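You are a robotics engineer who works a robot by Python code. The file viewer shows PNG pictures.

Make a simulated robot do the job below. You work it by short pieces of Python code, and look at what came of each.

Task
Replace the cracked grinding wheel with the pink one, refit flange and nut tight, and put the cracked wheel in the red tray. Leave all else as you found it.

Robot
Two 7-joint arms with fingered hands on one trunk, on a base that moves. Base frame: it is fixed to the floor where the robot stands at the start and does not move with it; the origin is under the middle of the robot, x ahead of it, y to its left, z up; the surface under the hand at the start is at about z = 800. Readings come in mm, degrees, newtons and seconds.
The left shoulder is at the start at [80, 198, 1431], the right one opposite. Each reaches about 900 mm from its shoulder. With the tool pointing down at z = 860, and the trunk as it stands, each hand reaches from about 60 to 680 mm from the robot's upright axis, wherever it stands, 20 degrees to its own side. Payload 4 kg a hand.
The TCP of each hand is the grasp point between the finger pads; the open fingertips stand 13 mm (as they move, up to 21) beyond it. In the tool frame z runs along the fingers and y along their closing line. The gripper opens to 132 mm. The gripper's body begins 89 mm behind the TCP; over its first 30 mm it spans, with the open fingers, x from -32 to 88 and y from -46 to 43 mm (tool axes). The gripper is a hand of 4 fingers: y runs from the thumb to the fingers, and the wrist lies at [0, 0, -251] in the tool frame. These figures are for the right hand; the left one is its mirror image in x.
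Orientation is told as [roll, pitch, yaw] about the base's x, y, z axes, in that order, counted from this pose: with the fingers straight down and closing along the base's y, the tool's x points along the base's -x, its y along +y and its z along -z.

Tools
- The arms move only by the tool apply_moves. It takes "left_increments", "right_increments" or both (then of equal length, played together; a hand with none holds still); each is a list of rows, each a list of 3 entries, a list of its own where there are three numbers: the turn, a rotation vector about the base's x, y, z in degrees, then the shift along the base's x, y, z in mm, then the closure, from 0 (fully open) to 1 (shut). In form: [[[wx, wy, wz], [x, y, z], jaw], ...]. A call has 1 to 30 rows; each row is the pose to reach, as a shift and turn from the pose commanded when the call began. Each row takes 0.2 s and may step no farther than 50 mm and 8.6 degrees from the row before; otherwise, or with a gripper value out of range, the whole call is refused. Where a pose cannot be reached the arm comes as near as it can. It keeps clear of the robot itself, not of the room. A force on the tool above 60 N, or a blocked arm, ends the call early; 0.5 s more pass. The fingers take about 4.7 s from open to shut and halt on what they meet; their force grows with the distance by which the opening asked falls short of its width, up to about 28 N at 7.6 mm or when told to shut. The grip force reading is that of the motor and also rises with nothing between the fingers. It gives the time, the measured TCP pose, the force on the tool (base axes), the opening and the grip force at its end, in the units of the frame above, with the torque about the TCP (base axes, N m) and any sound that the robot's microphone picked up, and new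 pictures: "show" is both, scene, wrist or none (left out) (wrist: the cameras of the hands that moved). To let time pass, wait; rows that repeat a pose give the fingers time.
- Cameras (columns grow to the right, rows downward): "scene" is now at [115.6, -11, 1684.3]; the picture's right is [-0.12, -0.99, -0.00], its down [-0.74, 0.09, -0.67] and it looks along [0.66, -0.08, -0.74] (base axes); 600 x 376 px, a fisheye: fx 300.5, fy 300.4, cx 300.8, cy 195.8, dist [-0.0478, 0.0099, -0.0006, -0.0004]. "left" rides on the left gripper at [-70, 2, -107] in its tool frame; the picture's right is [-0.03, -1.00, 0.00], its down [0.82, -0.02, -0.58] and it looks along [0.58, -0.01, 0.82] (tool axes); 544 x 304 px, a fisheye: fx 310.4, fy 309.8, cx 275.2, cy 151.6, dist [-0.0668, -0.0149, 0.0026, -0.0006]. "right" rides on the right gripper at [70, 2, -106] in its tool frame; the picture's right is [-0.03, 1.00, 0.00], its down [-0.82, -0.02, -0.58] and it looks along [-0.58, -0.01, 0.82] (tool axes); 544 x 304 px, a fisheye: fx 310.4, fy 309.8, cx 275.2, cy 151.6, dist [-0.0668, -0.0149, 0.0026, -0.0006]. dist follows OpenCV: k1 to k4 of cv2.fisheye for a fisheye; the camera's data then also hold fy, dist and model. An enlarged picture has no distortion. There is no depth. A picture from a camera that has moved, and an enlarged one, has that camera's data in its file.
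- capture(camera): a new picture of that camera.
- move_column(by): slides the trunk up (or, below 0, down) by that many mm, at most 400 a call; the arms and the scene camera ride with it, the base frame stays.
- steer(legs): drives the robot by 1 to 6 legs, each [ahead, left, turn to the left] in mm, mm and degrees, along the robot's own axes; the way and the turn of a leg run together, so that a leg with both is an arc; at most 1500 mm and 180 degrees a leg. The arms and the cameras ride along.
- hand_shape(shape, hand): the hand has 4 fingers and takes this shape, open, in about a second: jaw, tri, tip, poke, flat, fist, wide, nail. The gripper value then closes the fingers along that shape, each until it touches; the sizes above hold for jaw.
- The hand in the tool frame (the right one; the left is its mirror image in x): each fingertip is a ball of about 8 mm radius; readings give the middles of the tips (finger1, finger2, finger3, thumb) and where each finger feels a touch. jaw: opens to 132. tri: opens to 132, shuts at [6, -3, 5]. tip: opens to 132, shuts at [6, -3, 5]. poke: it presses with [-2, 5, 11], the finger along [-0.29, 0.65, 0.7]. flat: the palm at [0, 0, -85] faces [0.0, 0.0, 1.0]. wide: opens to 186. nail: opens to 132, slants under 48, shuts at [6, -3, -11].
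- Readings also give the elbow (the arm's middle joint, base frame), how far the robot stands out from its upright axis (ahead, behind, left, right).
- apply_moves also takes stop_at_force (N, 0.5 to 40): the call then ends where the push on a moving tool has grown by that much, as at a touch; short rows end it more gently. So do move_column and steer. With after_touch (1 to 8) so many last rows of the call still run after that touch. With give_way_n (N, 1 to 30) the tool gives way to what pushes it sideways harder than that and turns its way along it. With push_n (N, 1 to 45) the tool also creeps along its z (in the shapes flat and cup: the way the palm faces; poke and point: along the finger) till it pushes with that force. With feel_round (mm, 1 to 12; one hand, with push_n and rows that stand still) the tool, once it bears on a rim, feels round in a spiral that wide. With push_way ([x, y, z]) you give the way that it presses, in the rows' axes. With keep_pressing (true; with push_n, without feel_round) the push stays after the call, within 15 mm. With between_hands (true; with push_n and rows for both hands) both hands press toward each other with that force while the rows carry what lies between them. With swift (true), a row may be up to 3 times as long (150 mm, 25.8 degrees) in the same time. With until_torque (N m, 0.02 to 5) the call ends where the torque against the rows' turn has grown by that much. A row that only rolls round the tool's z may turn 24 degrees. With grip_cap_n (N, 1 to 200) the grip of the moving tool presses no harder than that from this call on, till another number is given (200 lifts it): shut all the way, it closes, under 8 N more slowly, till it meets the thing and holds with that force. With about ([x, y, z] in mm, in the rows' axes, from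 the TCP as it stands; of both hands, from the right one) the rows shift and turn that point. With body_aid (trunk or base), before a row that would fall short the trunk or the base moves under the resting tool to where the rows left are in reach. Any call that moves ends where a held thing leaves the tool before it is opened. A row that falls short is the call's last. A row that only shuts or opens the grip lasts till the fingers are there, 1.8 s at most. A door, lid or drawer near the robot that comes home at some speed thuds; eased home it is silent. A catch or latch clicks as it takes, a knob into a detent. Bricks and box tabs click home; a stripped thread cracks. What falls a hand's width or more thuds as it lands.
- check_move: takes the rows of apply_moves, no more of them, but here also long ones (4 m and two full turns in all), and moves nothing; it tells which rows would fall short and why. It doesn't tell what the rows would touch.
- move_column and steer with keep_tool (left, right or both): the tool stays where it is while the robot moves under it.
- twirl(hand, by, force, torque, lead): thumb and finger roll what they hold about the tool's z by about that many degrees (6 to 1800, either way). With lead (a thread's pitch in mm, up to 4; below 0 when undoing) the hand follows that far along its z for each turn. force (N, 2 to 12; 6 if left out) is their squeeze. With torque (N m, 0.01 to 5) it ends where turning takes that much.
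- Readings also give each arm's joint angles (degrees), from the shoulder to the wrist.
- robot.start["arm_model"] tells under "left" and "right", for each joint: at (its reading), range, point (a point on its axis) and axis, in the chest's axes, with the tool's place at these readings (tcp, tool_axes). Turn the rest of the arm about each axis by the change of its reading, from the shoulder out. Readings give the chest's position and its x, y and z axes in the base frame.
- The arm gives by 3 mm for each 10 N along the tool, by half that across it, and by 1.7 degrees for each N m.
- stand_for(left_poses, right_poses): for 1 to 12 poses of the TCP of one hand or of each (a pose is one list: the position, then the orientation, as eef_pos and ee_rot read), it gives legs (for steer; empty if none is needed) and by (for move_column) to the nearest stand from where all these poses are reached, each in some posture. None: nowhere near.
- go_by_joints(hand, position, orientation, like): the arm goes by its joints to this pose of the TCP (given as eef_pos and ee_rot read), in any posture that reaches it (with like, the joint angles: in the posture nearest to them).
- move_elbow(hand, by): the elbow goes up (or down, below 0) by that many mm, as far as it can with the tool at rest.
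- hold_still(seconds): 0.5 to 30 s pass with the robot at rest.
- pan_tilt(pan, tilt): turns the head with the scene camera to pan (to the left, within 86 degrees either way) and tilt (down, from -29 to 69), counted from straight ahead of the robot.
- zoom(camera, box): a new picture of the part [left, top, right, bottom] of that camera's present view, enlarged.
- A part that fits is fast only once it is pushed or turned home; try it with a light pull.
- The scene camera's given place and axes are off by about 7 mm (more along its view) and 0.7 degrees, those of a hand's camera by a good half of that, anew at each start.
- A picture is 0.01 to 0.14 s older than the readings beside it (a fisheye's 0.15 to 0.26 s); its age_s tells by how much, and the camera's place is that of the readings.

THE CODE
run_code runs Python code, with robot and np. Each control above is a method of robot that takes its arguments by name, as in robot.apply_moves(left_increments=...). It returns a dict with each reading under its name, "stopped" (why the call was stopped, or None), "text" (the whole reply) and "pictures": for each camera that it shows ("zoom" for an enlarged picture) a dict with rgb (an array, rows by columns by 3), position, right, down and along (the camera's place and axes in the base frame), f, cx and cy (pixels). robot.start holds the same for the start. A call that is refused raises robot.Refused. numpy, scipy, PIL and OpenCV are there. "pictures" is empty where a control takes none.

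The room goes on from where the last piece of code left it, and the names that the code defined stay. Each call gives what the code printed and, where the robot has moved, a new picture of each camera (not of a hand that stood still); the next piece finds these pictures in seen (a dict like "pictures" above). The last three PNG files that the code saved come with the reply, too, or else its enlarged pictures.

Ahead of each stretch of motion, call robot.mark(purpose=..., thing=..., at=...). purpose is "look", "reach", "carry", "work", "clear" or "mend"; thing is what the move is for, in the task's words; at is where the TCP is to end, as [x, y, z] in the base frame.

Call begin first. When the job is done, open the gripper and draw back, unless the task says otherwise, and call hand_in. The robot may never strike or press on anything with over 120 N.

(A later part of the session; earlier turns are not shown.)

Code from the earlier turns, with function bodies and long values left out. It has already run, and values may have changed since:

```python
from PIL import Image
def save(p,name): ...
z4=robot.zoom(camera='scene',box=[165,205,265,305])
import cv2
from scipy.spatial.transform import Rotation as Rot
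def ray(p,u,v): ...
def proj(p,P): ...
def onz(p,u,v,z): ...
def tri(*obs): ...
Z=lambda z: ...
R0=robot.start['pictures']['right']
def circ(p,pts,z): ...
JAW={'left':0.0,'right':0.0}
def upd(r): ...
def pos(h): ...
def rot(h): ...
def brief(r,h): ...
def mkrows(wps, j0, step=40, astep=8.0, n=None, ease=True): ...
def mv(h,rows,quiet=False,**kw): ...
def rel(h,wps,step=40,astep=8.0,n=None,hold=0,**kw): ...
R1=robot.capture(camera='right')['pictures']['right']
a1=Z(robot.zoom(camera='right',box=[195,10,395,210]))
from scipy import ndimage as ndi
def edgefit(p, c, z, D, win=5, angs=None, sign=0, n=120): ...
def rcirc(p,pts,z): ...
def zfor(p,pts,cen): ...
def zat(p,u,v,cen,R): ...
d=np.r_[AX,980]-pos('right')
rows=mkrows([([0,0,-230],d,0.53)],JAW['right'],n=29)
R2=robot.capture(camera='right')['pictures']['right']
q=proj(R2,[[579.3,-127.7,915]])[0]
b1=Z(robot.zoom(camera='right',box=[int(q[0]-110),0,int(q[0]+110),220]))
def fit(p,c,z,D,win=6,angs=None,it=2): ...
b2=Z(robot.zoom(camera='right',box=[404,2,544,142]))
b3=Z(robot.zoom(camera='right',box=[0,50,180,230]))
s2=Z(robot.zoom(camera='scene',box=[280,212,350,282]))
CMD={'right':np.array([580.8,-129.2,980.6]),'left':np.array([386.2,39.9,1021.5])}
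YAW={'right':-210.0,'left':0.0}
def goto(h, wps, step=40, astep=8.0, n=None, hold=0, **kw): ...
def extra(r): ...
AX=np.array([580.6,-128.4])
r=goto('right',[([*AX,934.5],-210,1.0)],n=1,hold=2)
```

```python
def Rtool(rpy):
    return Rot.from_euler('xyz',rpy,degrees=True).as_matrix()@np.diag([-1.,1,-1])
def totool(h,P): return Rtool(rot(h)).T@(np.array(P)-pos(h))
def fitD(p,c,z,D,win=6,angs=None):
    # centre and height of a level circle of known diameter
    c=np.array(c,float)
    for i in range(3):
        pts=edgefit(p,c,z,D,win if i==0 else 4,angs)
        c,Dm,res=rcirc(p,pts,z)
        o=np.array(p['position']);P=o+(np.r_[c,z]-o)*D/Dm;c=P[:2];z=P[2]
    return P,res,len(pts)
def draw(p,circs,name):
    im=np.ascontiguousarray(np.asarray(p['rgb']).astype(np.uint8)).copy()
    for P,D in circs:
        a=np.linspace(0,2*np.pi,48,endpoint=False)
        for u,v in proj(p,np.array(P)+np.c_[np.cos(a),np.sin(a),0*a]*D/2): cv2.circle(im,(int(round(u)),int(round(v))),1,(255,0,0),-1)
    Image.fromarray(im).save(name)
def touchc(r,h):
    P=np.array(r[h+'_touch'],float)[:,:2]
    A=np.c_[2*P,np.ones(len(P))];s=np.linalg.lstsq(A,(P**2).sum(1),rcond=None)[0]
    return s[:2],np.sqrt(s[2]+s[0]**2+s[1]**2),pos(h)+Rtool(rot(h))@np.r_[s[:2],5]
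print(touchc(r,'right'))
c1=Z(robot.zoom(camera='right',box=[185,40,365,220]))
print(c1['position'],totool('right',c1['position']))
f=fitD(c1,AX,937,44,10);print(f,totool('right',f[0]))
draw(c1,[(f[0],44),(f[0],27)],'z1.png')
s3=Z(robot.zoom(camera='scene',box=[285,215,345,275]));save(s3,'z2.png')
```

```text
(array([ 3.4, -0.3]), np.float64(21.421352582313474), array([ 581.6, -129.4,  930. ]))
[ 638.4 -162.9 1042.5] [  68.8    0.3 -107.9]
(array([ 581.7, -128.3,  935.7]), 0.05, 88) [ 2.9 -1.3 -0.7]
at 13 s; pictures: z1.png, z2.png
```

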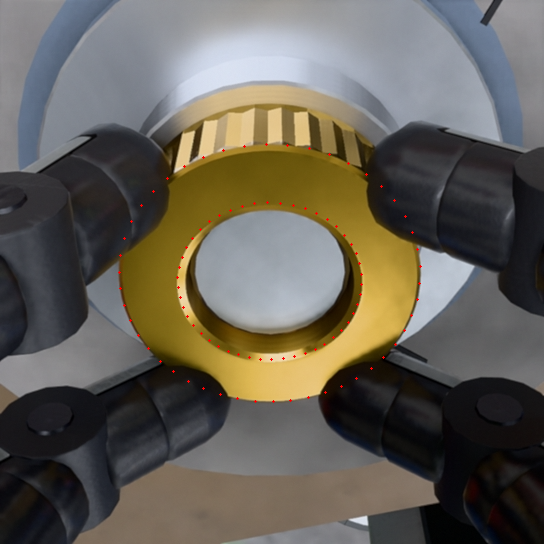

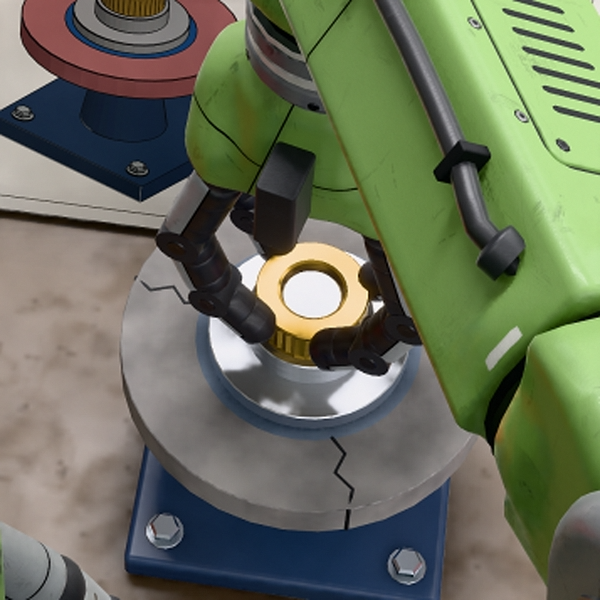

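```python
robot.mark(purpose='work',thing='nut',at=[581.6,-129,935])
off=np.array([3.05,-1.1,0])
rows=[[[0,0,a],[0,0,a/360*2],1.0] for a in (3,8,14,21,29,37,45)]
r=mv('right',rows,about=off.tolist(),until_torque=1.6);extra(r)
print(touchc(r,'right'))
c2=Z(robot.zoom(camera='right',box=[185,40,365,220]))
f=fitD(c2,[581.6,-128.6],936,44,10);print(f,totool('right',f[0]))
draw(c2,[(f[0],44),(f[0],27)],'z1.png')
s3=Z(robot.zoom(camera='scene',box=[285,215,345,275]));save(s3,'z2.png')
```

```text
t 14.7 stop None | pos [576.8, -129.7, 934.5] rot [0.1, -0.4, -165.1] F [-9.0, 0.0, 0.4] M [0.01, 0.07, 0.0] open 25.9 grip 27.9 j7 116.3 [('right_touch', [[16.2, 15.5, 4.0], [-13.4, 10.5, 6.0], [-14.2, -12.0, 7.0], [17.9, -17.0, 4.3]])]
left_fingertips: [[-17.9, 73.9, 5.4], [18.2, 74.4, 4.4], [17.9, -74.6, 5.7], [-18.0, -74.0, 4.8]]
right_fingertips: [[17.8, 19.3, 4.0], [-18.7, 12.9, 2.5], [-17.7, -13.9, 3.4], [20.2, -20.9, 3.7]]
right_touch: [[16.2, 15.5, 4.0], [-13.4, 10.5, 6.0], [-14.2, -12.0, 7.0], [17.9, -17.0, 4.3]]
right_joint angles: [-7.9, 10.0, 61.5, 15.4, 33.2, -105.6, 116.3]
right joints allow a turn about the tool's z of: [60.0, -300.0]
(array([ 3.9, -1.4]), np.float64(20.95577132380875), array([ 580.1, -127.4,  929.5]))
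(array([ 581.4, -128.1,  933.7]), 0.2, 90) [ 4.8 -0.4  0.7]
at 15 s; pictures: scene, right, z1.png, z2.png
```

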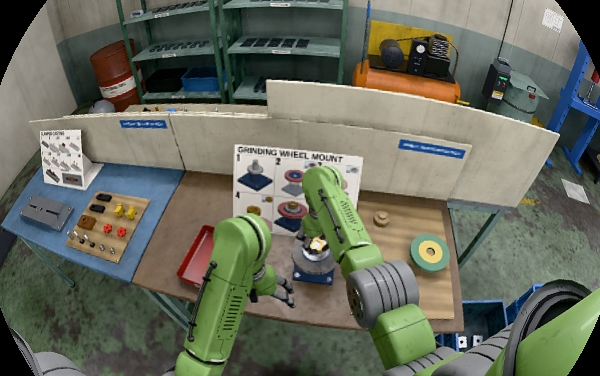

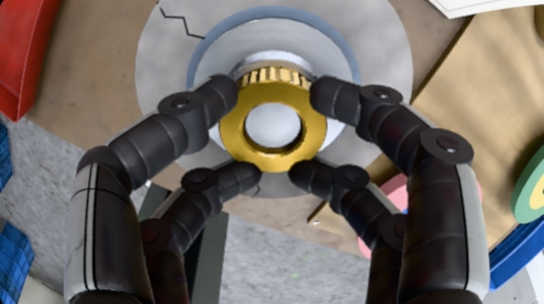

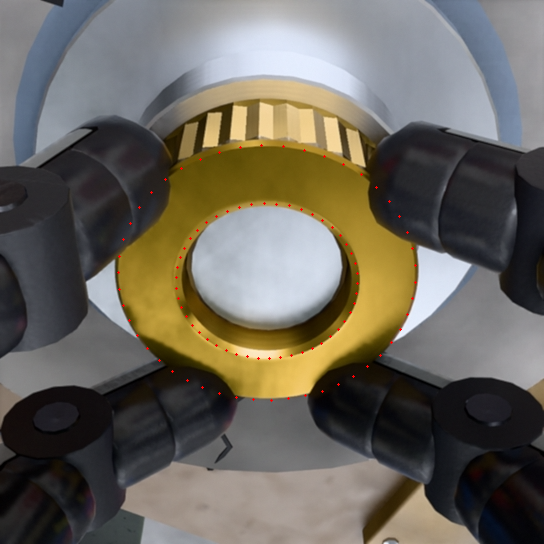

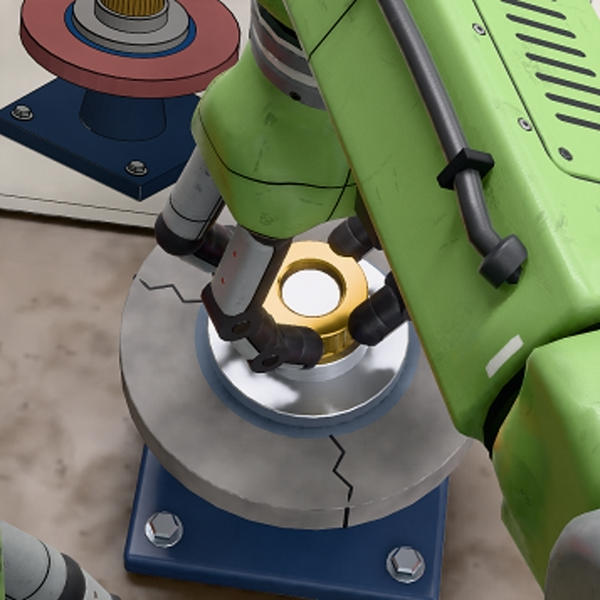

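```python
def turnang(total,stepdeg=22):
    n=int(np.ceil(abs(total)/stepdeg+1));w=np.ones(n)
    if n>2:w[0]=w[-1]=.5
    return np.cumsum(w)/w.sum()*total
off=np.array([3.5,1.45,0])
A=turnang(292)
rows=[[[0,0,float(a)],[-0.9*min(1,a/60),0,float(a/360*2)],1.0] for a in A]
r=mv('right',rows,about=off.tolist(),until_torque=1.0);extra(r)
print(touchc(r,'right'))
c3=Z(robot.zoom(camera='right',box=[185,40,365,220]))
f=fitD(c3,(pos('right')+Rtool(rot('right'))@[3.8,-1,0])[:2],pos('right')[2],44,10);print(f,totool('right',f[0]))
draw(c3,[(f[0],44),(f[0],27)],'z1.png')
s3=Z(robot.zoom(camera='scene',box=[285,215,345,275]));save(s3,'z2.png')
```

```text
t 18.2 stop None | pos [577.9, -124.9, 935.0] rot [0.0, -0.4, 127.0] F [-5.7, 1.7, -0.4] M [0.03, 0.14, -0.03] open 25.9 grip 27.7 j7 -167.1 [('right_touch', [[16.0, 17.3, 3.9], [-13.9, 10.7, 7.4], [-14.3, -10.4, 6.5], [18.7, -16.5, 4.3]])]
left_fingertips: [[-17.9, 73.9, 5.4], [18.2, 74.4, 4.4], [17.9, -74.6, 5.7], [-18.0, -74.0, 4.8]]
right_fingertips: [[17.4, 20.9, 4.2], [-18.7, 12.9, 2.5], [-17.7, -13.9, 3.4], [20.2, -20.9, 3.7]]
right_touch: [[16.0, 17.3, 3.9], [-13.9, 10.7, 7.4], [-14.3, -10.4, 6.5], [18.7, -16.5, 4.3]]
right_joint angles: [-8.2, 14.5, 36.1, 47.3, 41.9, -121.2, -167.1]
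right joints allow a turn about the tool's z of: [350.0, -10.0]
(array([ 4.4, -0.5]), np.float64(21.33559124297763), array([ 581. , -128.1,  930. ]))
(array([ 581.4, -127.5,  936.8]), 0.07, 89) [ 4.1 -1.2 -1.8]
at 18 s; pictures: scene, right, z1.png, z2.png
```

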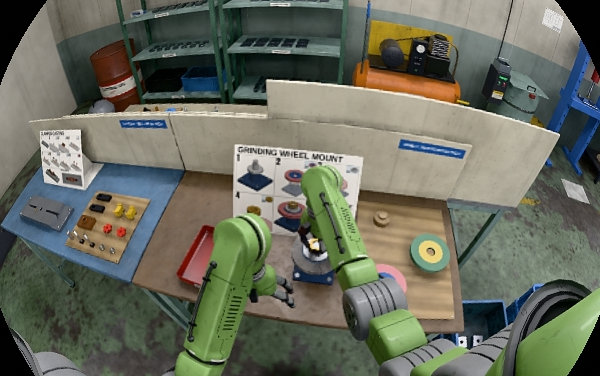

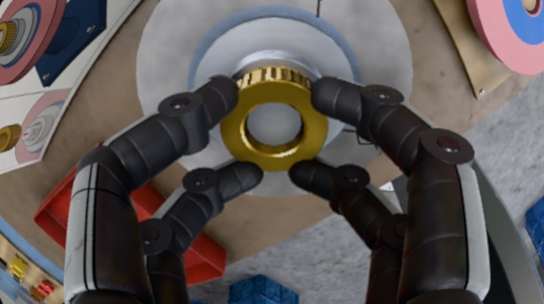

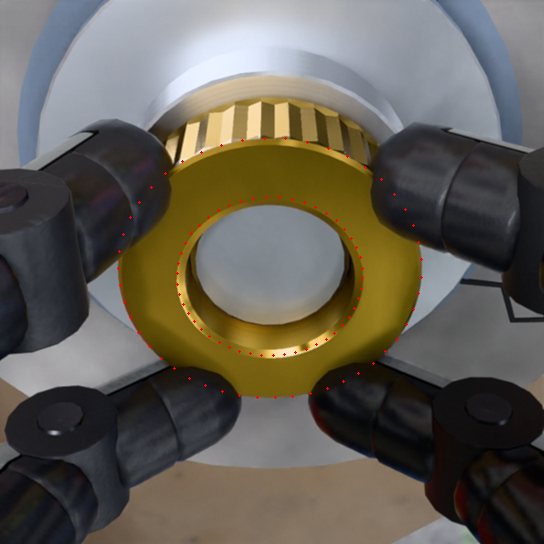

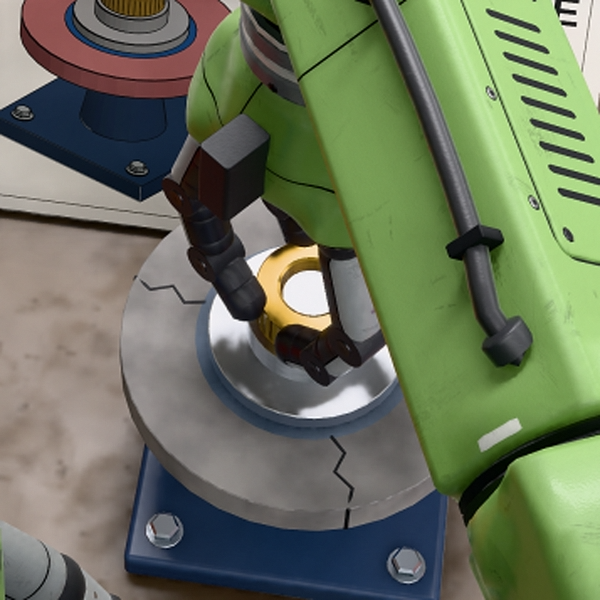

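```python
np.set_printoptions(precision=2,suppress=True)
def stack(p,guess):
    n=fitD(p,guess[:2],guess[2],44,8)
    w=fitD(p,n[0][:2],900.0,90,8)
    return n,w,n[0][2]-w[0][2]
for p in (c1,c2,c3): print(stack(p,[581.4,-128,935.5]))
def regrip(shift,back=-338,jopen=0.64,**kw):
    A=turnang(back,23.5)
    rows=[[[0,0,0],[0,0,0],jopen]]+[[[0,0,float(a)],(np.array(shift)*min(1,a/back*2)).tolist(),jopen] for a in A]
    rows+=[[rows[-1][0],rows[-1][1],1.0]]
    r=mv('right',rows,**kw);print(touchc(r,'right'),r['right_fingertips']);return r
r=regrip([2.3,-3.0,0.7])
```

```text
((array([ 581.65, -128.25,  935.67]), 0.05, 90), (array([ 581.87, -128.43,  899.57]), 0.22, 64), np.float64(36.10087185052714))
((array([ 581.38, -128.08,  933.76]), 0.18, 90), (array([ 583.48, -127.69,  899.03]), 0.19, 68), np.float64(34.72517851082421))
((array([ 581.35, -127.5 ,  936.83]), 0.07, 89), (array([ 581.77, -127.95,  899.22]), 0.19, 60), np.float64(37.61648461871107))
t 26.1 stop None | pos [581.2, -127.6, 936.4] rot [0.1, -0.2, 148.9] F [0.2, 0.2, -2.3] M [-0.04, -0.03, -0.04] open 21.7 grip 25.4 j7 161.7 [('right_touch', [[16.1, 15.4, 4.2], [-14.9, 16.9, 4.3], [-16.0, -14.8, 4.8], [16.1, -13.5, 3.8]])]
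(array([-0.36,  0.72]), np.float64(21.898864683171844), array([ 580.5 , -128.03,  931.4 ])) [[18.3, 18.9, 4.8], [-17.6, 20.7, 4.1], [-18.6, -18.0, 3.5], [19.5, -14.8, 4.1]]
at 26 s; pictures: scene, right
```

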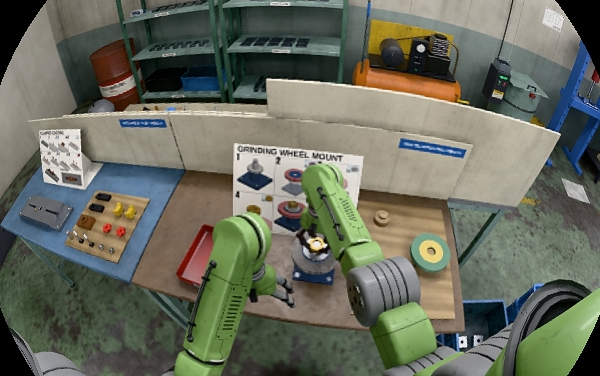

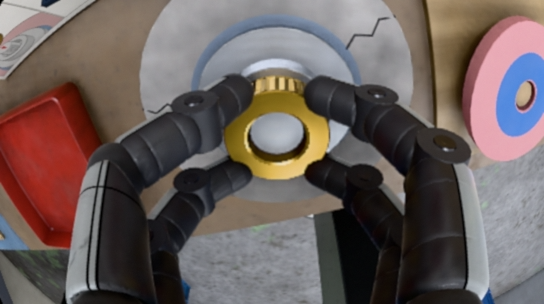

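```python
def stroke(total,dz,dxy=(0,0),hold=0,stepdeg=22,**kw):
    A=turnang(total,stepdeg)
    rows=[[[0,0,float(a)],[dxy[0]*a/total,dxy[1]*a/total,float(a/total*dz)],1.0] for a in A]
    rows+=[rows[-1]]*hold
    r=mv('right',rows,**kw)
    if 'right_touch' in r and len(r['right_touch'])>2: print(touchc(r,'right'))
    return r
def nutlook(name='z1.png'):
    p=Z(robot.zoom(camera='right',box=[165,15,385,235]))
    g=pos('right')+Rtool(rot('right'))@[-0.5,0,-1]
    s=stack(p,g);print(s,totool('right',s[0][0]))
    draw(p,[(s[0][0],44),(s[1][0],90)],name);return p
r=stroke(338,2.0,until_torque=1.0)
c4=nutlook()
```

```text
t 29.9 stop None | pos [580.9, -127.0, 937.5] rot [0.4, -0.2, 127.2] F [-2.3, 2.5, -5.4] M [0.02, -0.02, -0.05] open 21.6 grip 27.8 j7 -166.7 [('right_touch', [[16.1, 15.7, 3.7], [-15.0, 17.1, 4.9], [-16.2, -15.1, 3.7], [16.1, -12.8, 4.0]])]
(array([-0.64,  0.89]), np.float64(21.988764260039186), array([ 579.77, -127.03,  932.51]))
((array([ 580.46, -126.24,  935.77]), 0.14, 90), (array([ 581.64, -128.11,  899.97]), 0.07, 84), np.float64(35.79913782433823)) [-0.86 -0.12  1.74]
at 30 s; pictures: scene, right, z1.png
```

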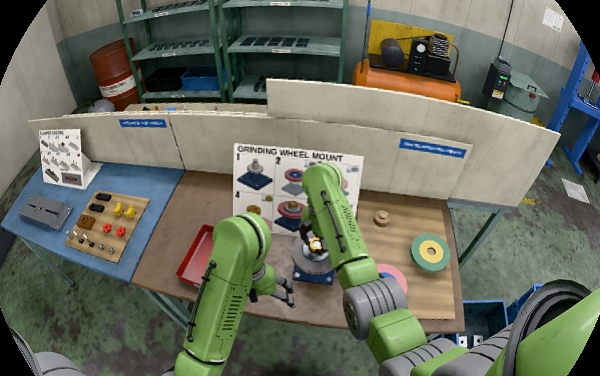

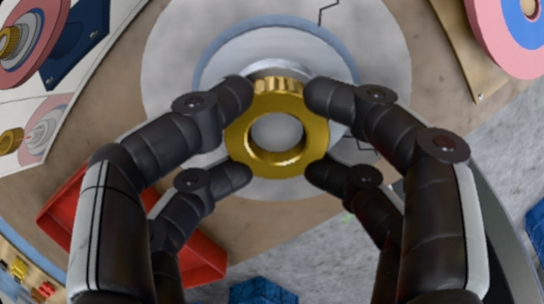

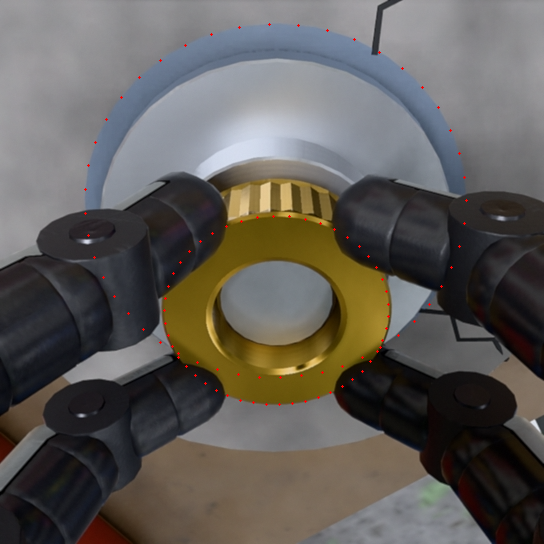

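```python
def depth(p,g,zs=931.6):
    b=fitD(p,g[:2],g[2],26.9,8)
    o=np.array(p['position'])
    # height of bore top from known axis: move along ray to the blotter centre
    w=fitD(p,[581.5,-128],899.7,90,8)[0]
    d=b[0]-o;t=((w[:2]-o[:2])@d[:2])/(d[:2]@d[:2]);P=o+t*d
    az=np.degrees(np.arctan2(d[1],d[0]))
    # profile on far side of stud
    e=np.array([np.cos(np.radians(az)),np.sin(np.radians(az)),0])
    zz=np.arange(2,18,0.05);pts=proj(p,b[0]+e*11.4-np.c_[0*zz,0*zz,zz])
    im=np.asarray(p['rgb'],float);v=ndi.map_coordinates(im[...,2]/(im[...,0]+1),[pts[:,1],pts[:,0]],order=1)
    k=np.argmax(v>0.75)
    return b,round(P[2]-w[2],2),'stud depth',round(zz[k],2)
for p,z in ((c1,935.7),(c2,935),(c3,937),(c4,938)): print(depth(p,[581.2,-127.8,z]))
```

```text
((array([ 579.67, -127.25,  933.55]), 0.15, 120), np.float64(38.43), 'stud depth', np.float64(6.05))
((array([ 580.63, -128.45,  932.89]), 0.14, 120), np.float64(38.87), 'stud depth', np.float64(6.35))
((array([ 579.67, -125.75,  934.28]), 0.11, 112), np.float64(39.86), 'stud depth', np.float64(8.2))
((array([ 580.48, -125.97,  936.17]), 0.19, 114), np.float64(40.43), 'stud depth', np.float64(11.65))
at 30 s; pictures: none, as the robot has not moved
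```

```python
r=regrip([0,0,0])
r=stroke(338,2.0,until_torque=1.0)
c5=nutlook()
print(depth(c5,[581.2,-127.8,940]))
s3=Z(robot.zoom(camera='scene',box=[290,220,340,270]));save(s3,'z2.png')
```

```text
t 37.4 stop None | pos [580.7, -129.0, 940.4] rot [-0.1, 0.1, 148.9] F [-1.8, -0.5, 4.0] M [0.01, -0.18, 0.03] open 23.8 grip 28.9 j7 160.9 [('right_touch', [[14.8, 14.1, 8.8], [-14.8, 15.4, 8.0], [-14.7, -16.5, 9.4], [16.5, -11.7, 7.8]])]
(array([-0.96, -0.26]), np.float64(21.09286782944), array([ 580.03, -128.28,  935.4 ])) [[18.4, 17.1, 3.3], [-17.7, 17.0, 4.7], [-18.1, -19.3, 3.9], [19.7, -13.3, 2.4]]
t 41.6 stop None | pos [580.1, -127.6, 942.2] rot [-0.2, 0.3, 127.1] F [-4.7, -0.3, 3.9] M [-0.05, -0.06, 0.03] open 23.2 grip 28.2 j7 -165.7 [('right_touch', [[14.7, 13.9, 8.7], [-15.1, 14.7, 8.8], [-14.7, -15.4, 9.1], [17.2, -11.5, 8.1]])]
(array([-0.47, -0.27]), np.float64(20.849275216111884), array([ 580.06, -127.08,  937.2 ]))
((array([ 579.11, -125.15,  941.28]), 0.34, 41), (array([ 577.58, -123.22,  894.93]), 0.25, 63), np.float64(46.355220862308215)) [-2.55 -0.69  0.91]
((array([ 580.63, -125.79,  936.06]), 0.11, 113), np.float64(41.38), 'stud depth', np.float64(15.5))
at 42 s; pictures: scene, right, z1.png, z2.png
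```

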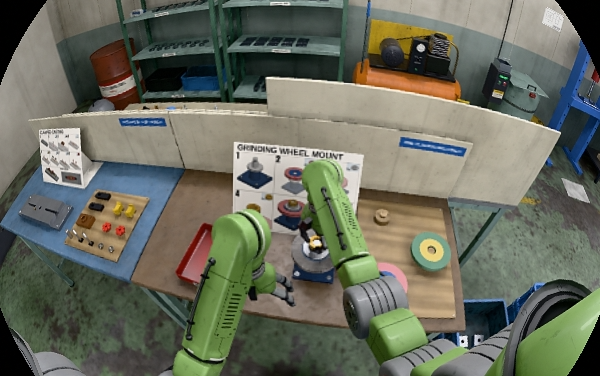

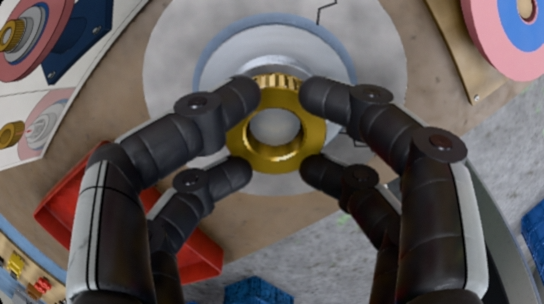

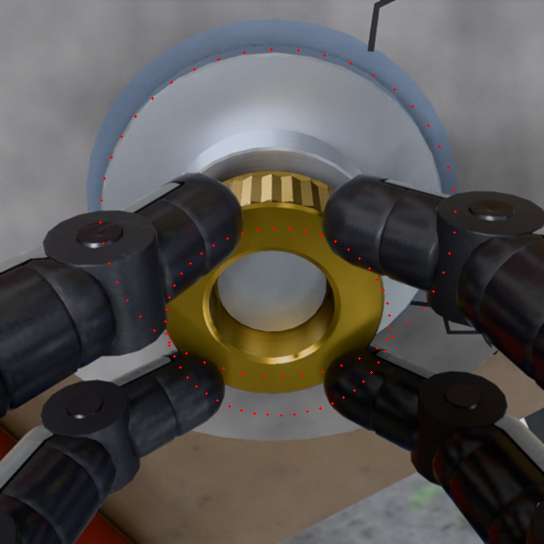

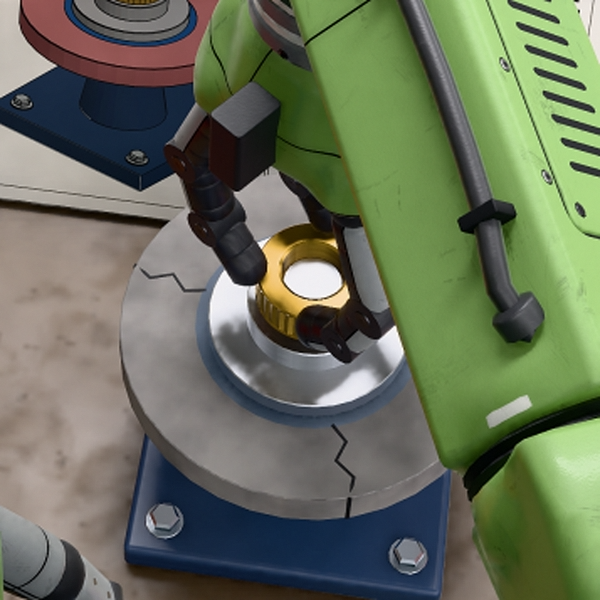

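```python
r=regrip([-0.4,0.2,-6.3])
r=stroke(338,3.2,until_torque=1.0)
s3=Z(robot.zoom(camera='scene',box=[290,220,340,270]));save(s3,'z2.png')
c6=Z(robot.zoom(camera='right',box=[165,15,385,235]));save(c6,'z1.png')
```

```text
t 49.9 stop None | pos [581.5, -129.1, 933.2] rot [0.0, -0.3, 149.2] F [-1.2, 0.6, -1.5] M [0.03, -0.01, -0.03] open 24.7 grip 21.8 j7 160.3 [('right_touch', [[15.4, 13.7, 3.9], [-15.3, 14.9, 4.6], [-15.1, -17.3, 4.3], [15.4, -13.7, 3.9]])]
(array([-1.07, -0.65]), np.float64(21.430474299687173), array([ 580.89, -127.99,  928.21])) [[18.4, 17.1, 3.3], [-18.0, 18.5, 4.2], [-18.4, -20.1, 4.0], [19.3, -17.8, 3.7]]
t 53.9 stop None | pos [580.0, -128.5, 933.8] rot [0.4, -0.2, 127.2] F [-3.3, 1.1, -4.4] M [-0.02, 0.0, -0.03] open 24.3 grip 28.2 j7 -166.9 [('right_touch', [[15.8, 13.4, 4.0], [-14.9, 14.8, 4.4], [-14.8, -15.8, 4.3], [16.0, -13.1, 4.3]])]
(array([-0.43, -0.25]), np.float64(21.029439722009798), array([ 579.9 , -128.02,  928.8 ]))
at 54 s; pictures: scene, right, z2.png, z1.png
```

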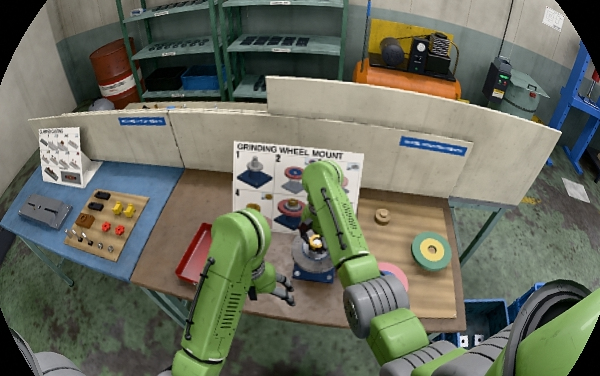

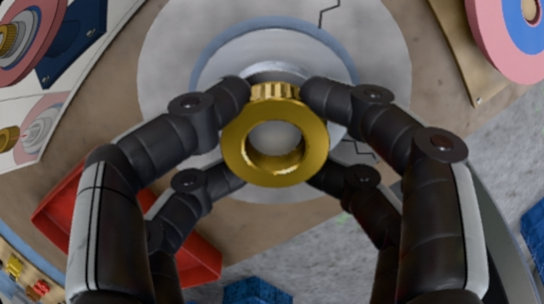

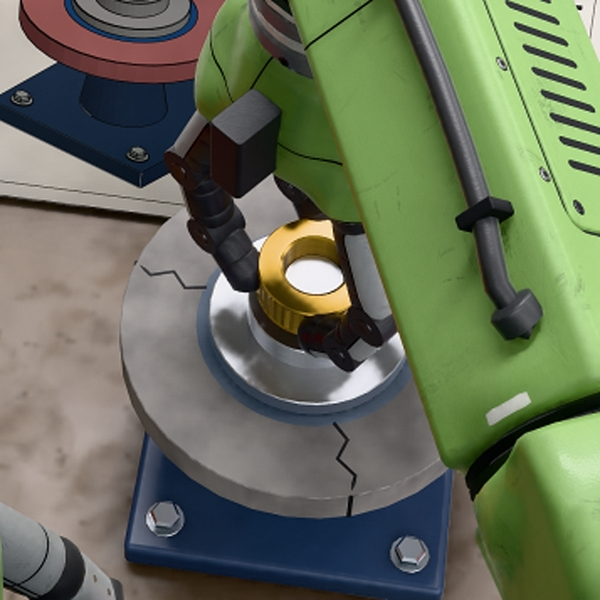

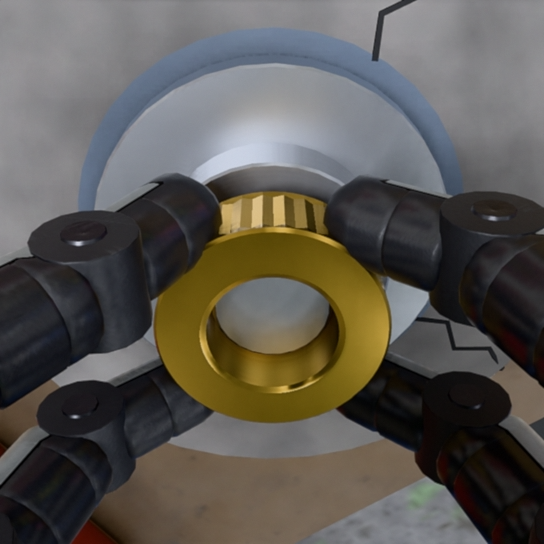

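```python
def nutpose():
    p=Z(robot.zoom(camera='right',box=[165,15,385,235]))
    g=pos('right')+Rtool(rot('right'))@[-0.5,-0.8,-6]
    n=fitD(p,g[:2],g[2],44,8)
    print('nut',n,totool('right',n[0]));draw(p,[(n[0],44)],'z1.png');return p
nutpose()
nstroke=4
for dz in (-0.6,-2.0):
    r=regrip([0,0,dz])
    r=stroke(338,3.4,until_torque=1.0);nstroke+=1
    nutpose()
    if r['stopped'] or r['right_ft_force'][2]>-3.0: break
s3=Z(robot.zoom(camera='scene',box=[290,220,340,270]));save(s3,'z2.png')
print(nstroke)
```

```text
nut (array([ 580.67, -128.4 ,  941.76]), 0.06, 116) [ 0.29 -0.54 -7.97]
t 61.0 stop None | pos [581.8, -127.9, 938.3] rot [-0.1, -0.2, 149.3] F [0.3, 2.6, 0.1] M [-0.02, 0.03, 0.02] open 23.3 grip 28.0 j7 159.7 [('right_touch', [[15.4, 16.3, 4.9], [-16.0, 15.1, 4.3], [-15.3, -15.9, 5.6], [16.6, -12.9, 4.1]])]
(array([-0.24,  0.46]), np.float64(21.87896767468643), array([ 581.35, -128.15,  933.3 ])) [[18.1, 19.2, 3.3], [-17.9, 18.8, 3.2], [-17.9, -18.9, 3.4], [19.8, -15.6, 3.8]]
t 65.0 stop None | pos [582.0, -129.0, 942.3] rot [0.1, -0.2, 127.2] F [-2.0, 2.7, -0.3] M [0.0, 0.0, 0.0] open 23.3 grip 27.7 j7 -167.0 [('right_touch', [[15.7, 15.7, 4.6], [-15.5, 14.5, 4.3], [-15.0, -15.7, 5.7], [16.8, -12.8, 3.7]])]
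(array([0.12, 0.21]), np.float64(21.564470900319147), array([ 581.89, -129.21,  937.3 ]))
nut (array([ 580.27, -128.47,  944.4 ]), 0.08, 108) [-1.48  1.06 -2.09]
5
at 65 s; pictures: scene, right, z1.png, z2.png
```

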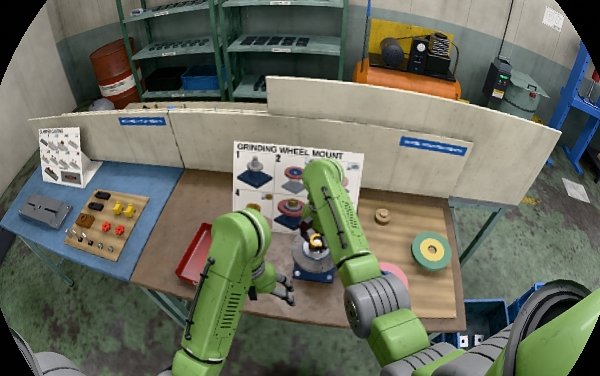

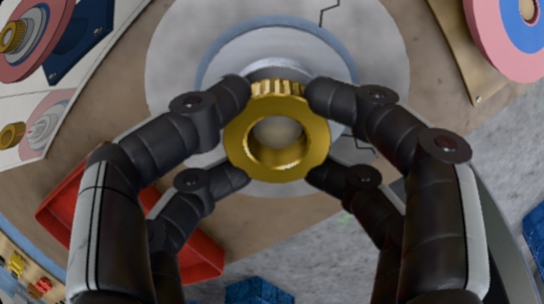

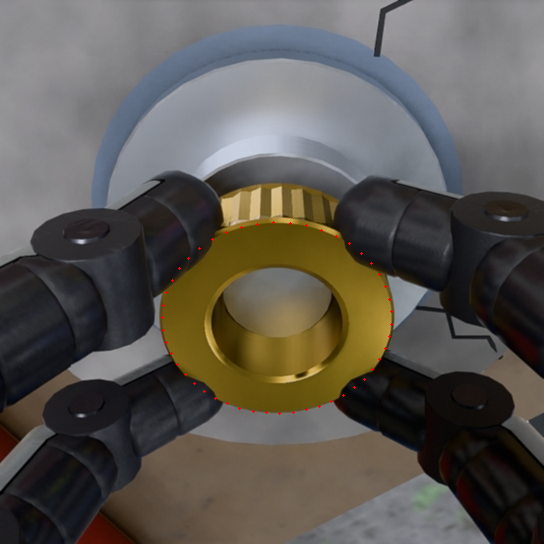

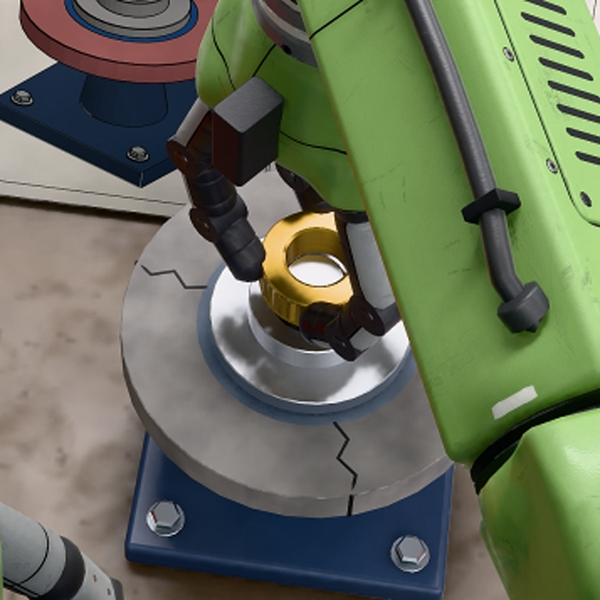

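```python
NUT=np.array([452.,-128.])
robot.mark(purpose='carry',thing='nut',at=[452,-128,815])
CMD['right']=np.array([581.3,-128.7,941.5]);YAW['right']=127.2
r=goto('right',[([581.3,-128.7,960],127.2,1.0)],step=5,stop_at_force=8)
print(r.get('right_touch'))
p=nutpose()
s3=Z(robot.zoom(camera='scene',box=[290,220,340,270]));save(s3,'z2.png')
# tray rim corners
print(tri((Z(z4),278,120),(b3,14,215)))
for u,v in [(14,215),(335,165),(258,435)]:print(onz(b3,u,v,835))
for u,v in [(278,120),(100,403)]:print(onz(Z(z4),u,v,835))
R3=robot.capture(camera='right')['pictures']['right']
t3=Z(robot.zoom(camera='right',box=[25,94,235,304]));save(t3,'z3.png')
```

```text
t 67.2 stop None | pos [581.8, -128.1, 959.4] rot [0.1, -0.2, 127.0] F [-0.1, 0.7, -0.9] M [-0.03, -0.02, -0.01] open 22.8 grip 28.1 j7 -164.5 [('right_touch', [[14.9, 16.0, 4.9], [-16.1, 15.1, 4.0], [-15.0, -16.1, 4.4], [17.3, -12.9, 4.0]])]
[[14.9, 16.0, 4.9], [-16.1, 15.1, 4.0], [-15.0, -16.1, 4.4], [17.3, -12.9, 4.0]]
nut (array([ 580.86, -128.44,  963.13]), 0.12, 99) [-0.31  0.96 -3.73]
(array([767.74, 259.87, 835.2 ]), [3.4, 3.4])
[764.23 256.09 835.  ]
[677.63  53.   835.  ]
[561.87 343.81 835.  ]
[772.14 261.19 835.  ]
[570.73 346.79 835.  ]
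at 67 s; pictures: scene, right, z1.png, z2.png, z3.png
```

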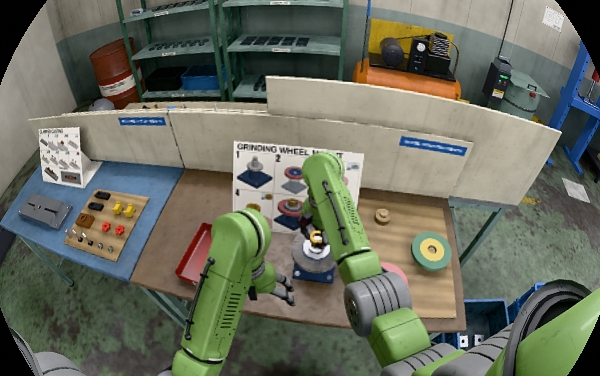

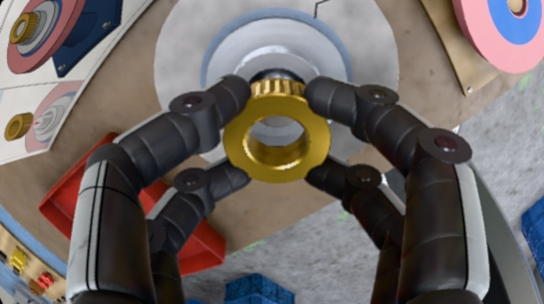

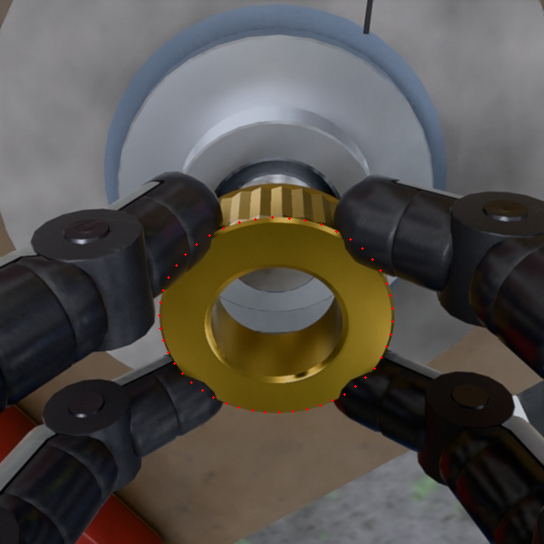

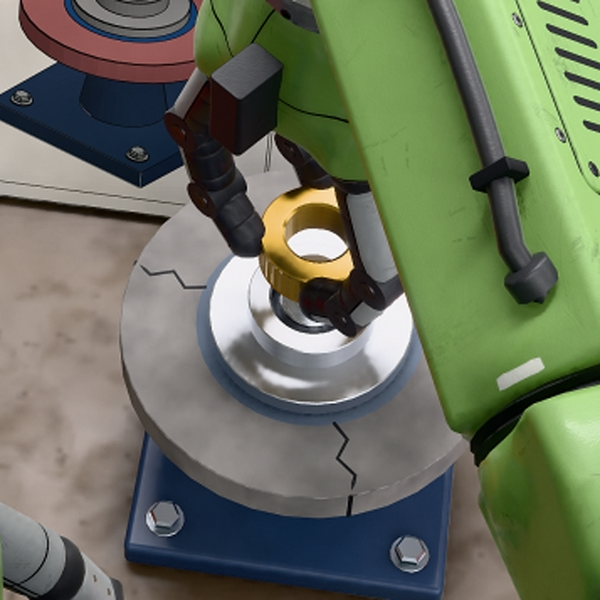

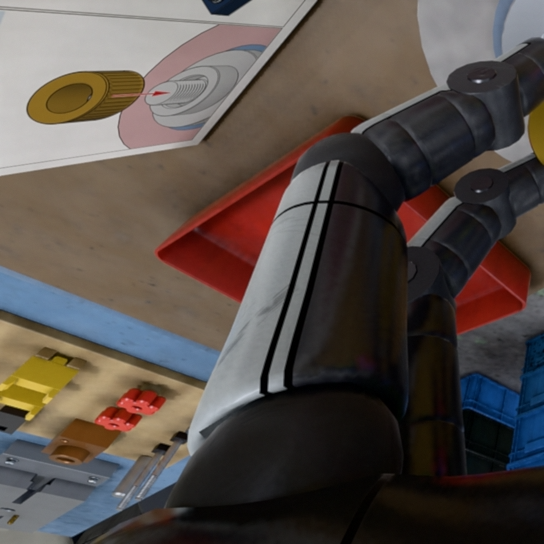

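```python
wps=[([560,-128,968],110,1.0),([475,-128,955],45,1.0),([452,-128,915],8,1.0),([452,-128,870],0,1.0),([452,-128,832],0,1.0)]
rows=mkrows([([0,0,y-YAW['right']],np.array(p)-CMD['right'],j) for p,y,j in wps],1.0)
print(len(rows),robot.check_move(right_increments=rows)['text'])
r=goto('right',wps)
r=goto('right',[([452,-128,802],0,1.0)],step=3,stop_at_force=3)
extra(r)
p=nutpose()
s4=Z(robot.zoom(camera='scene',box=[285,215,345,275]));save(s4,'z2.png')
```

```text
18 every row is in reach
right fingertips at the last pose, as now bent (base frame): [[434.0, -108.0, 827.0], [470.0, -109.0, 827.0], [470.0, -146.0, 827.0], [432.0, -143.0, 826.0]]
t 71.4 stop None | pos [451.7, -126.0, 834.9] rot [-0.1, 0.0, 0.1] F [-0.6, -0.5, -1.2] M [-0.04, 0.01, 0.02] open 22.8 grip 28.7 j7 -47.8 [('right_touch', [[14.6, 15.8, 4.7], [-15.4, 15.5, 4.3], [-15.1, -15.6, 4.9], [16.9, -13.1, 5.4]])]
t 73.5 stop stopped in row 8 (right hand): the force on the tool changed by as much as was asked; the commanded pose now lies on the row's line, as far along as the tool got | pos [452.0, -127.3, 815.8] rot [-0.1, 0.1, 0.1] F [-0.7, 0.0, -0.1] M [-0.02, -0.02, -0.05] open 22.9 grip 27.9 j7 -49.3 [('right_touch', [[15.4, 16.2, 4.7], [-15.9, 14.9, 4.2], [-15.2, -15.6, 6.2], [16.3, -12.9, 5.0]])]
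left_fingertips: [[-17.9, 73.9, 5.4], [18.2, 74.4, 4.4], [17.9, -74.6, 5.7], [-18.0, -74.0, 4.8]]
right_fingertips: [[18.1, 19.2, 3.3], [-17.9, 18.8, 3.2], [-18.3, -18.2, 4.3], [18.9, -17.1, 5.3]]
right_touch: [[15.4, 16.2, 4.7], [-15.9, 14.9, 4.2], [-15.2, -15.6, 6.2], [16.3, -12.9, 5.0]]
right_joint angles: [-10.8, -19.7, 60.2, 41.1, 29.8, -98.0, -49.3]
right joints allow a turn about the tool's z of: [220.0, -120.0]
stopped in row 8 (right hand): the force on the tool changed by as much as was asked; the commanded pose now lies on the row's line, as far along as the tool got
nut (array([ 454.51, -127.45,  817.39]), 0.11, 111) [-2.5  -0.16 -1.59]
at 73 s; pictures: scene, right, z1.png, z2.png
```

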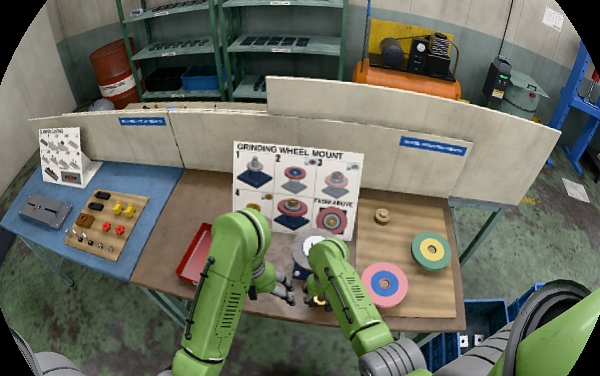

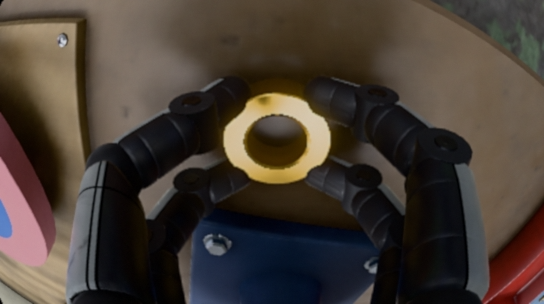

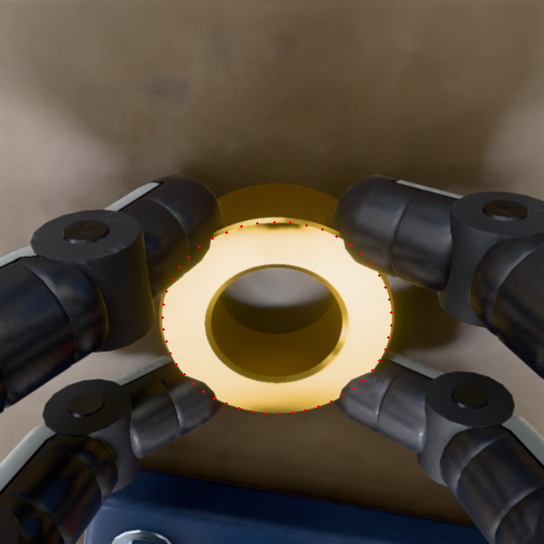

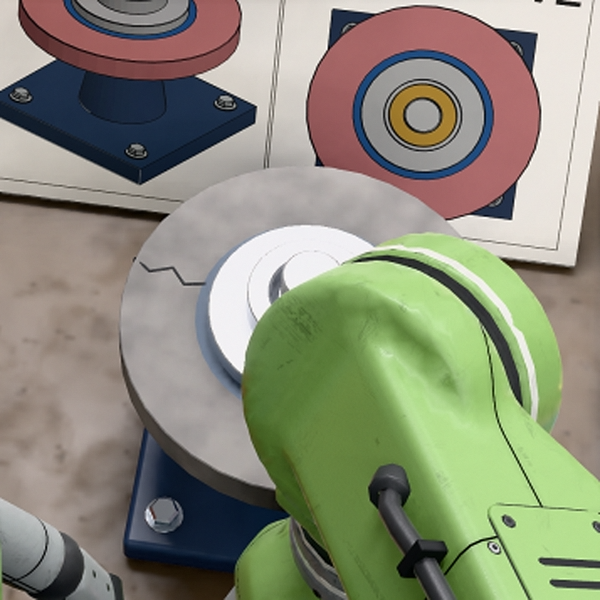

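```python
NUTPOS=pos('right').copy();print(NUTPOS)
CMD['right']=np.array([452,-127.5,815.5]);YAW['right']=0
AX=np.array([581.0,-128.3])
robot.mark(purpose='clear',thing='nut',at=[452,-128,930])
r=goto('right',[(CMD['right'],0,0.62)],n=1)
robot.mark(purpose='reach',thing='flange',at=[581,-128.3,920])
r=goto('right',[([452,-127.5,850],0,0.62),([452,-127.5,925],0,0.6),([490,-128,965],0,0.6),([550,-128,972],0,0.6),([*AX,962],0,0.6)])
d1=Z(robot.zoom(camera='right',box=[165,0,385,220]))
fs=[fitD(d1,AX,z,D,6) for z,D in ((899.7,90),(907,80),(919.5,50),(931.6,23))]
for f in fs:print(f)
save(d1,'z1.png');draw(d1,[(f[0],D) for f,D in zip(fs,(90,80,50,23))],'z2.png')
```

```text
[ 452.  -127.3  815.8]
t 74.9 stop None | pos [451.9, -127.3, 815.7] rot [-0.1, 0.1, 0.0] F [0.8, -0.6, 0.0] M [0.0, -0.03, 0.0] open 51.1 grip 0.0 j7 -49.3 [('left_mean force', [0.13, -0.04, -0.04]), ('right_mean force', [0.07, 0.12, 0.28])]
t 77.0 stop None | pos [581.0, -129.1, 963.6] rot [0.0, 0.3, 0.0] F [0.6, 1.0, 0.2] M [-0.01, -0.01, 0.0] open 52.8 grip 0.0 j7 -42.5 []
(array([ 581.22, -126.69,  898.39]), 0.12, 113)
(array([ 581.86, -126.68,  905.28]), 0.06, 119)
(array([ 582.17, -126.71,  917.38]), 0.11, 120)
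(array([ 582.76, -126.72,  927.98]), 0.04, 120)
at 77 s; pictures: scene, right, z1.png, z2.png
```

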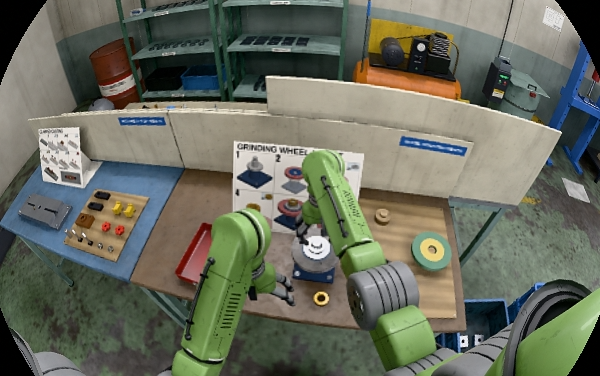

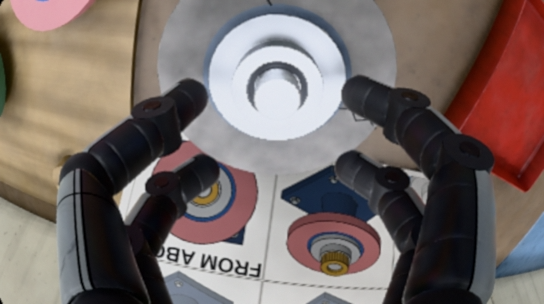

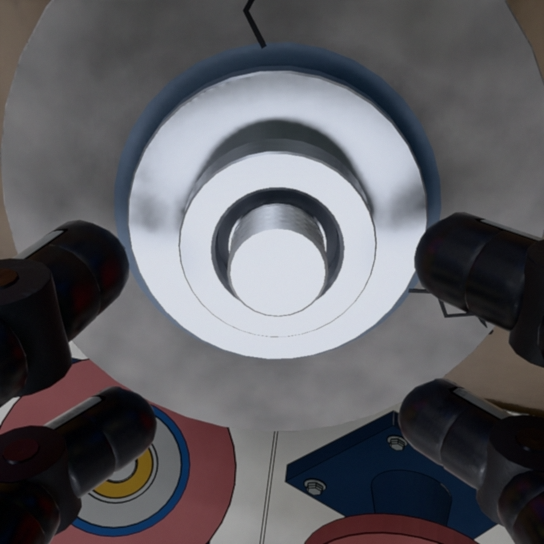

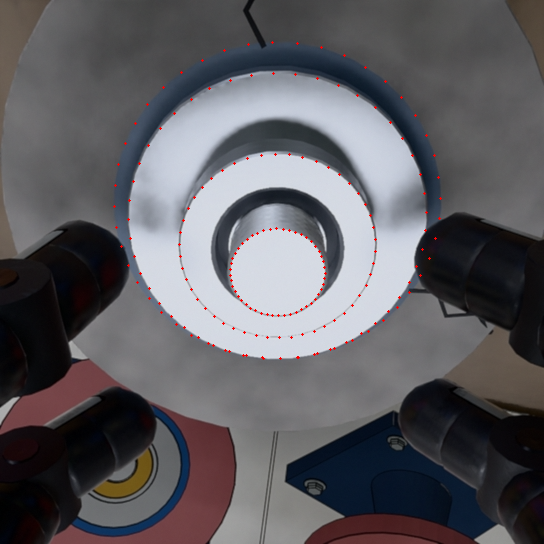

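```python
pairs=[(R0,(353.9,-294.4,985.2),(0,.2,0)),(R1,(533.5,-158.5,1004.4),(0,0,19.9)),(R2,(580.5,-129.1,982.4),(-.2,-.3,150.1)),(c1,(578.5,-128,935),(-.1,-.3,150.2)),(c2,(576.8,-129.7,934.5),(.1,-.4,-165.1)),(c3,(577.9,-124.9,935),(0,-.4,127)),(c4,(580.9,-127,937.5),(.4,-.2,127.2)),(c5,(580.1,-127.6,942.2),(-.2,.3,127.1)),(c6,(580,-128.5,933.8),(.4,-.2,127.2)),(R3,(581.8,-128.1,959.4),(.1,-.2,127)),(d1,(581,-129.1,963.6),(0,.3,0))]
def Rcam(p): return Rot.from_matrix(np.c_[p['right'],p['down'],p['along']]).as_matrix()
ts=np.array([Rtool(e).T@(p['position']-np.array(t)) for p,t,e in pairs]);print(ts,ts.mean(0),ts.std(0))
Rct=Rot.from_matrix([Rtool(e).T@Rcam(p) for p,t,e in pairs]).mean().as_matrix()
print(np.round(Rct,4).tolist())
CT={'right':(np.clip(ts.mean(0),[69.5,1.5,-106.5],[70.5,2.5,-105.5]),Rct)}
def toolpose(p,h='right'):
    t,Rc=CT[h];R=Rcam(p)@Rc.T
    return p['position']-R@t,R
def tp(p,h='right'):
    t,R=toolpose(p,h);return t,Rot.from_matrix(R@np.diag([-1.,1,-1])).as_euler('xyz',degrees=True)
def intool(p,P,h='right'):
    t,R=toolpose(p,h);return R.T@(np.array(P)-t)
for p,t,e in pairs:print(tp(p),t,e)
```

```text
[[  68.28    2.8  -107.86]
 [  68.47    0.64 -109.6 ]
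 [  68.92    0.5  -109.06]
 [  68.76    0.33 -107.86]
 [  71.38    2.1  -107.8 ]
 [  68.98    0.84 -108.88]
 [  70.6     1.02 -107.84]
 [  71.      0.49 -107.33]
 [  70.19    1.23 -110.04]
 [  69.14    1.99 -108.44]
 [  67.27    3.2  -107.95]] [  69.36    1.38 -108.42] [1.21 0.95 0.82]
[[-0.0261, -0.8161, -0.5773], [0.9997, -0.0216, -0.0146], [-0.0005, -0.5775, 0.8164]]
(array([ 355.46, -293.25,  986.77]), array([-0.07,  0.02, -0.02])) (353.9, -294.4, 985.2) (0, 0.2, 0)
(array([ 534.61, -159.07, 1007.38]), array([ 0.03,  0.1 , 19.81])) (533.5, -158.5, 1004.4) (0, 0, 19.9)
(array([ 580.39, -128.25,  984.93]), array([ -0.07,  -0.27, 150.15])) (580.5, -129.1, 982.4) (-0.2, -0.3, 150.1)
(array([ 578.16, -126.94,  936.42]), array([  0.06,  -0.35, 150.3 ])) (578.5, -128, 935) (-0.1, -0.3, 150.2)
(array([ 578.83, -129.86,  935.77]), array([   0.09,   -0.39, -165.03])) (576.8, -129.7, 934.5) (0.1, -0.4, -165.1)
(array([ 578.15, -124.15,  937.36]), array([ -0.02,  -0.37, 127.03])) (577.9, -124.9, 935) (0, -0.4, 127)
(array([ 582.11, -127.58,  938.78]), array([  0.34,  -0.15, 127.2 ])) (580.9, -127, 937.5) (0.4, -0.2, 127.2)
(array([ 581.95, -127.87,  943.16]), array([ -0.25,   0.21, 126.92])) (580.1, -127.6, 942.2) (-0.2, 0.3, 127.1)
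(array([ 580.72, -128.98,  937.26]), array([  0.37,  -0.14, 127.25])) (580, -128.5, 933.8) (0.4, -0.2, 127.2)
(array([ 581.23, -128.21,  961.27]), array([  0.11,  -0.15, 127.02])) (581.8, -128.1, 959.4) (0.1, -0.2, 127)
(array([ 583.27, -127.63,  965.06]), array([-0.1 ,  0.28, -0.04])) (581, -129.1, 963.6) (0, 0.3, 0)
at 77 s; pictures: none, as the robot has not moved
```

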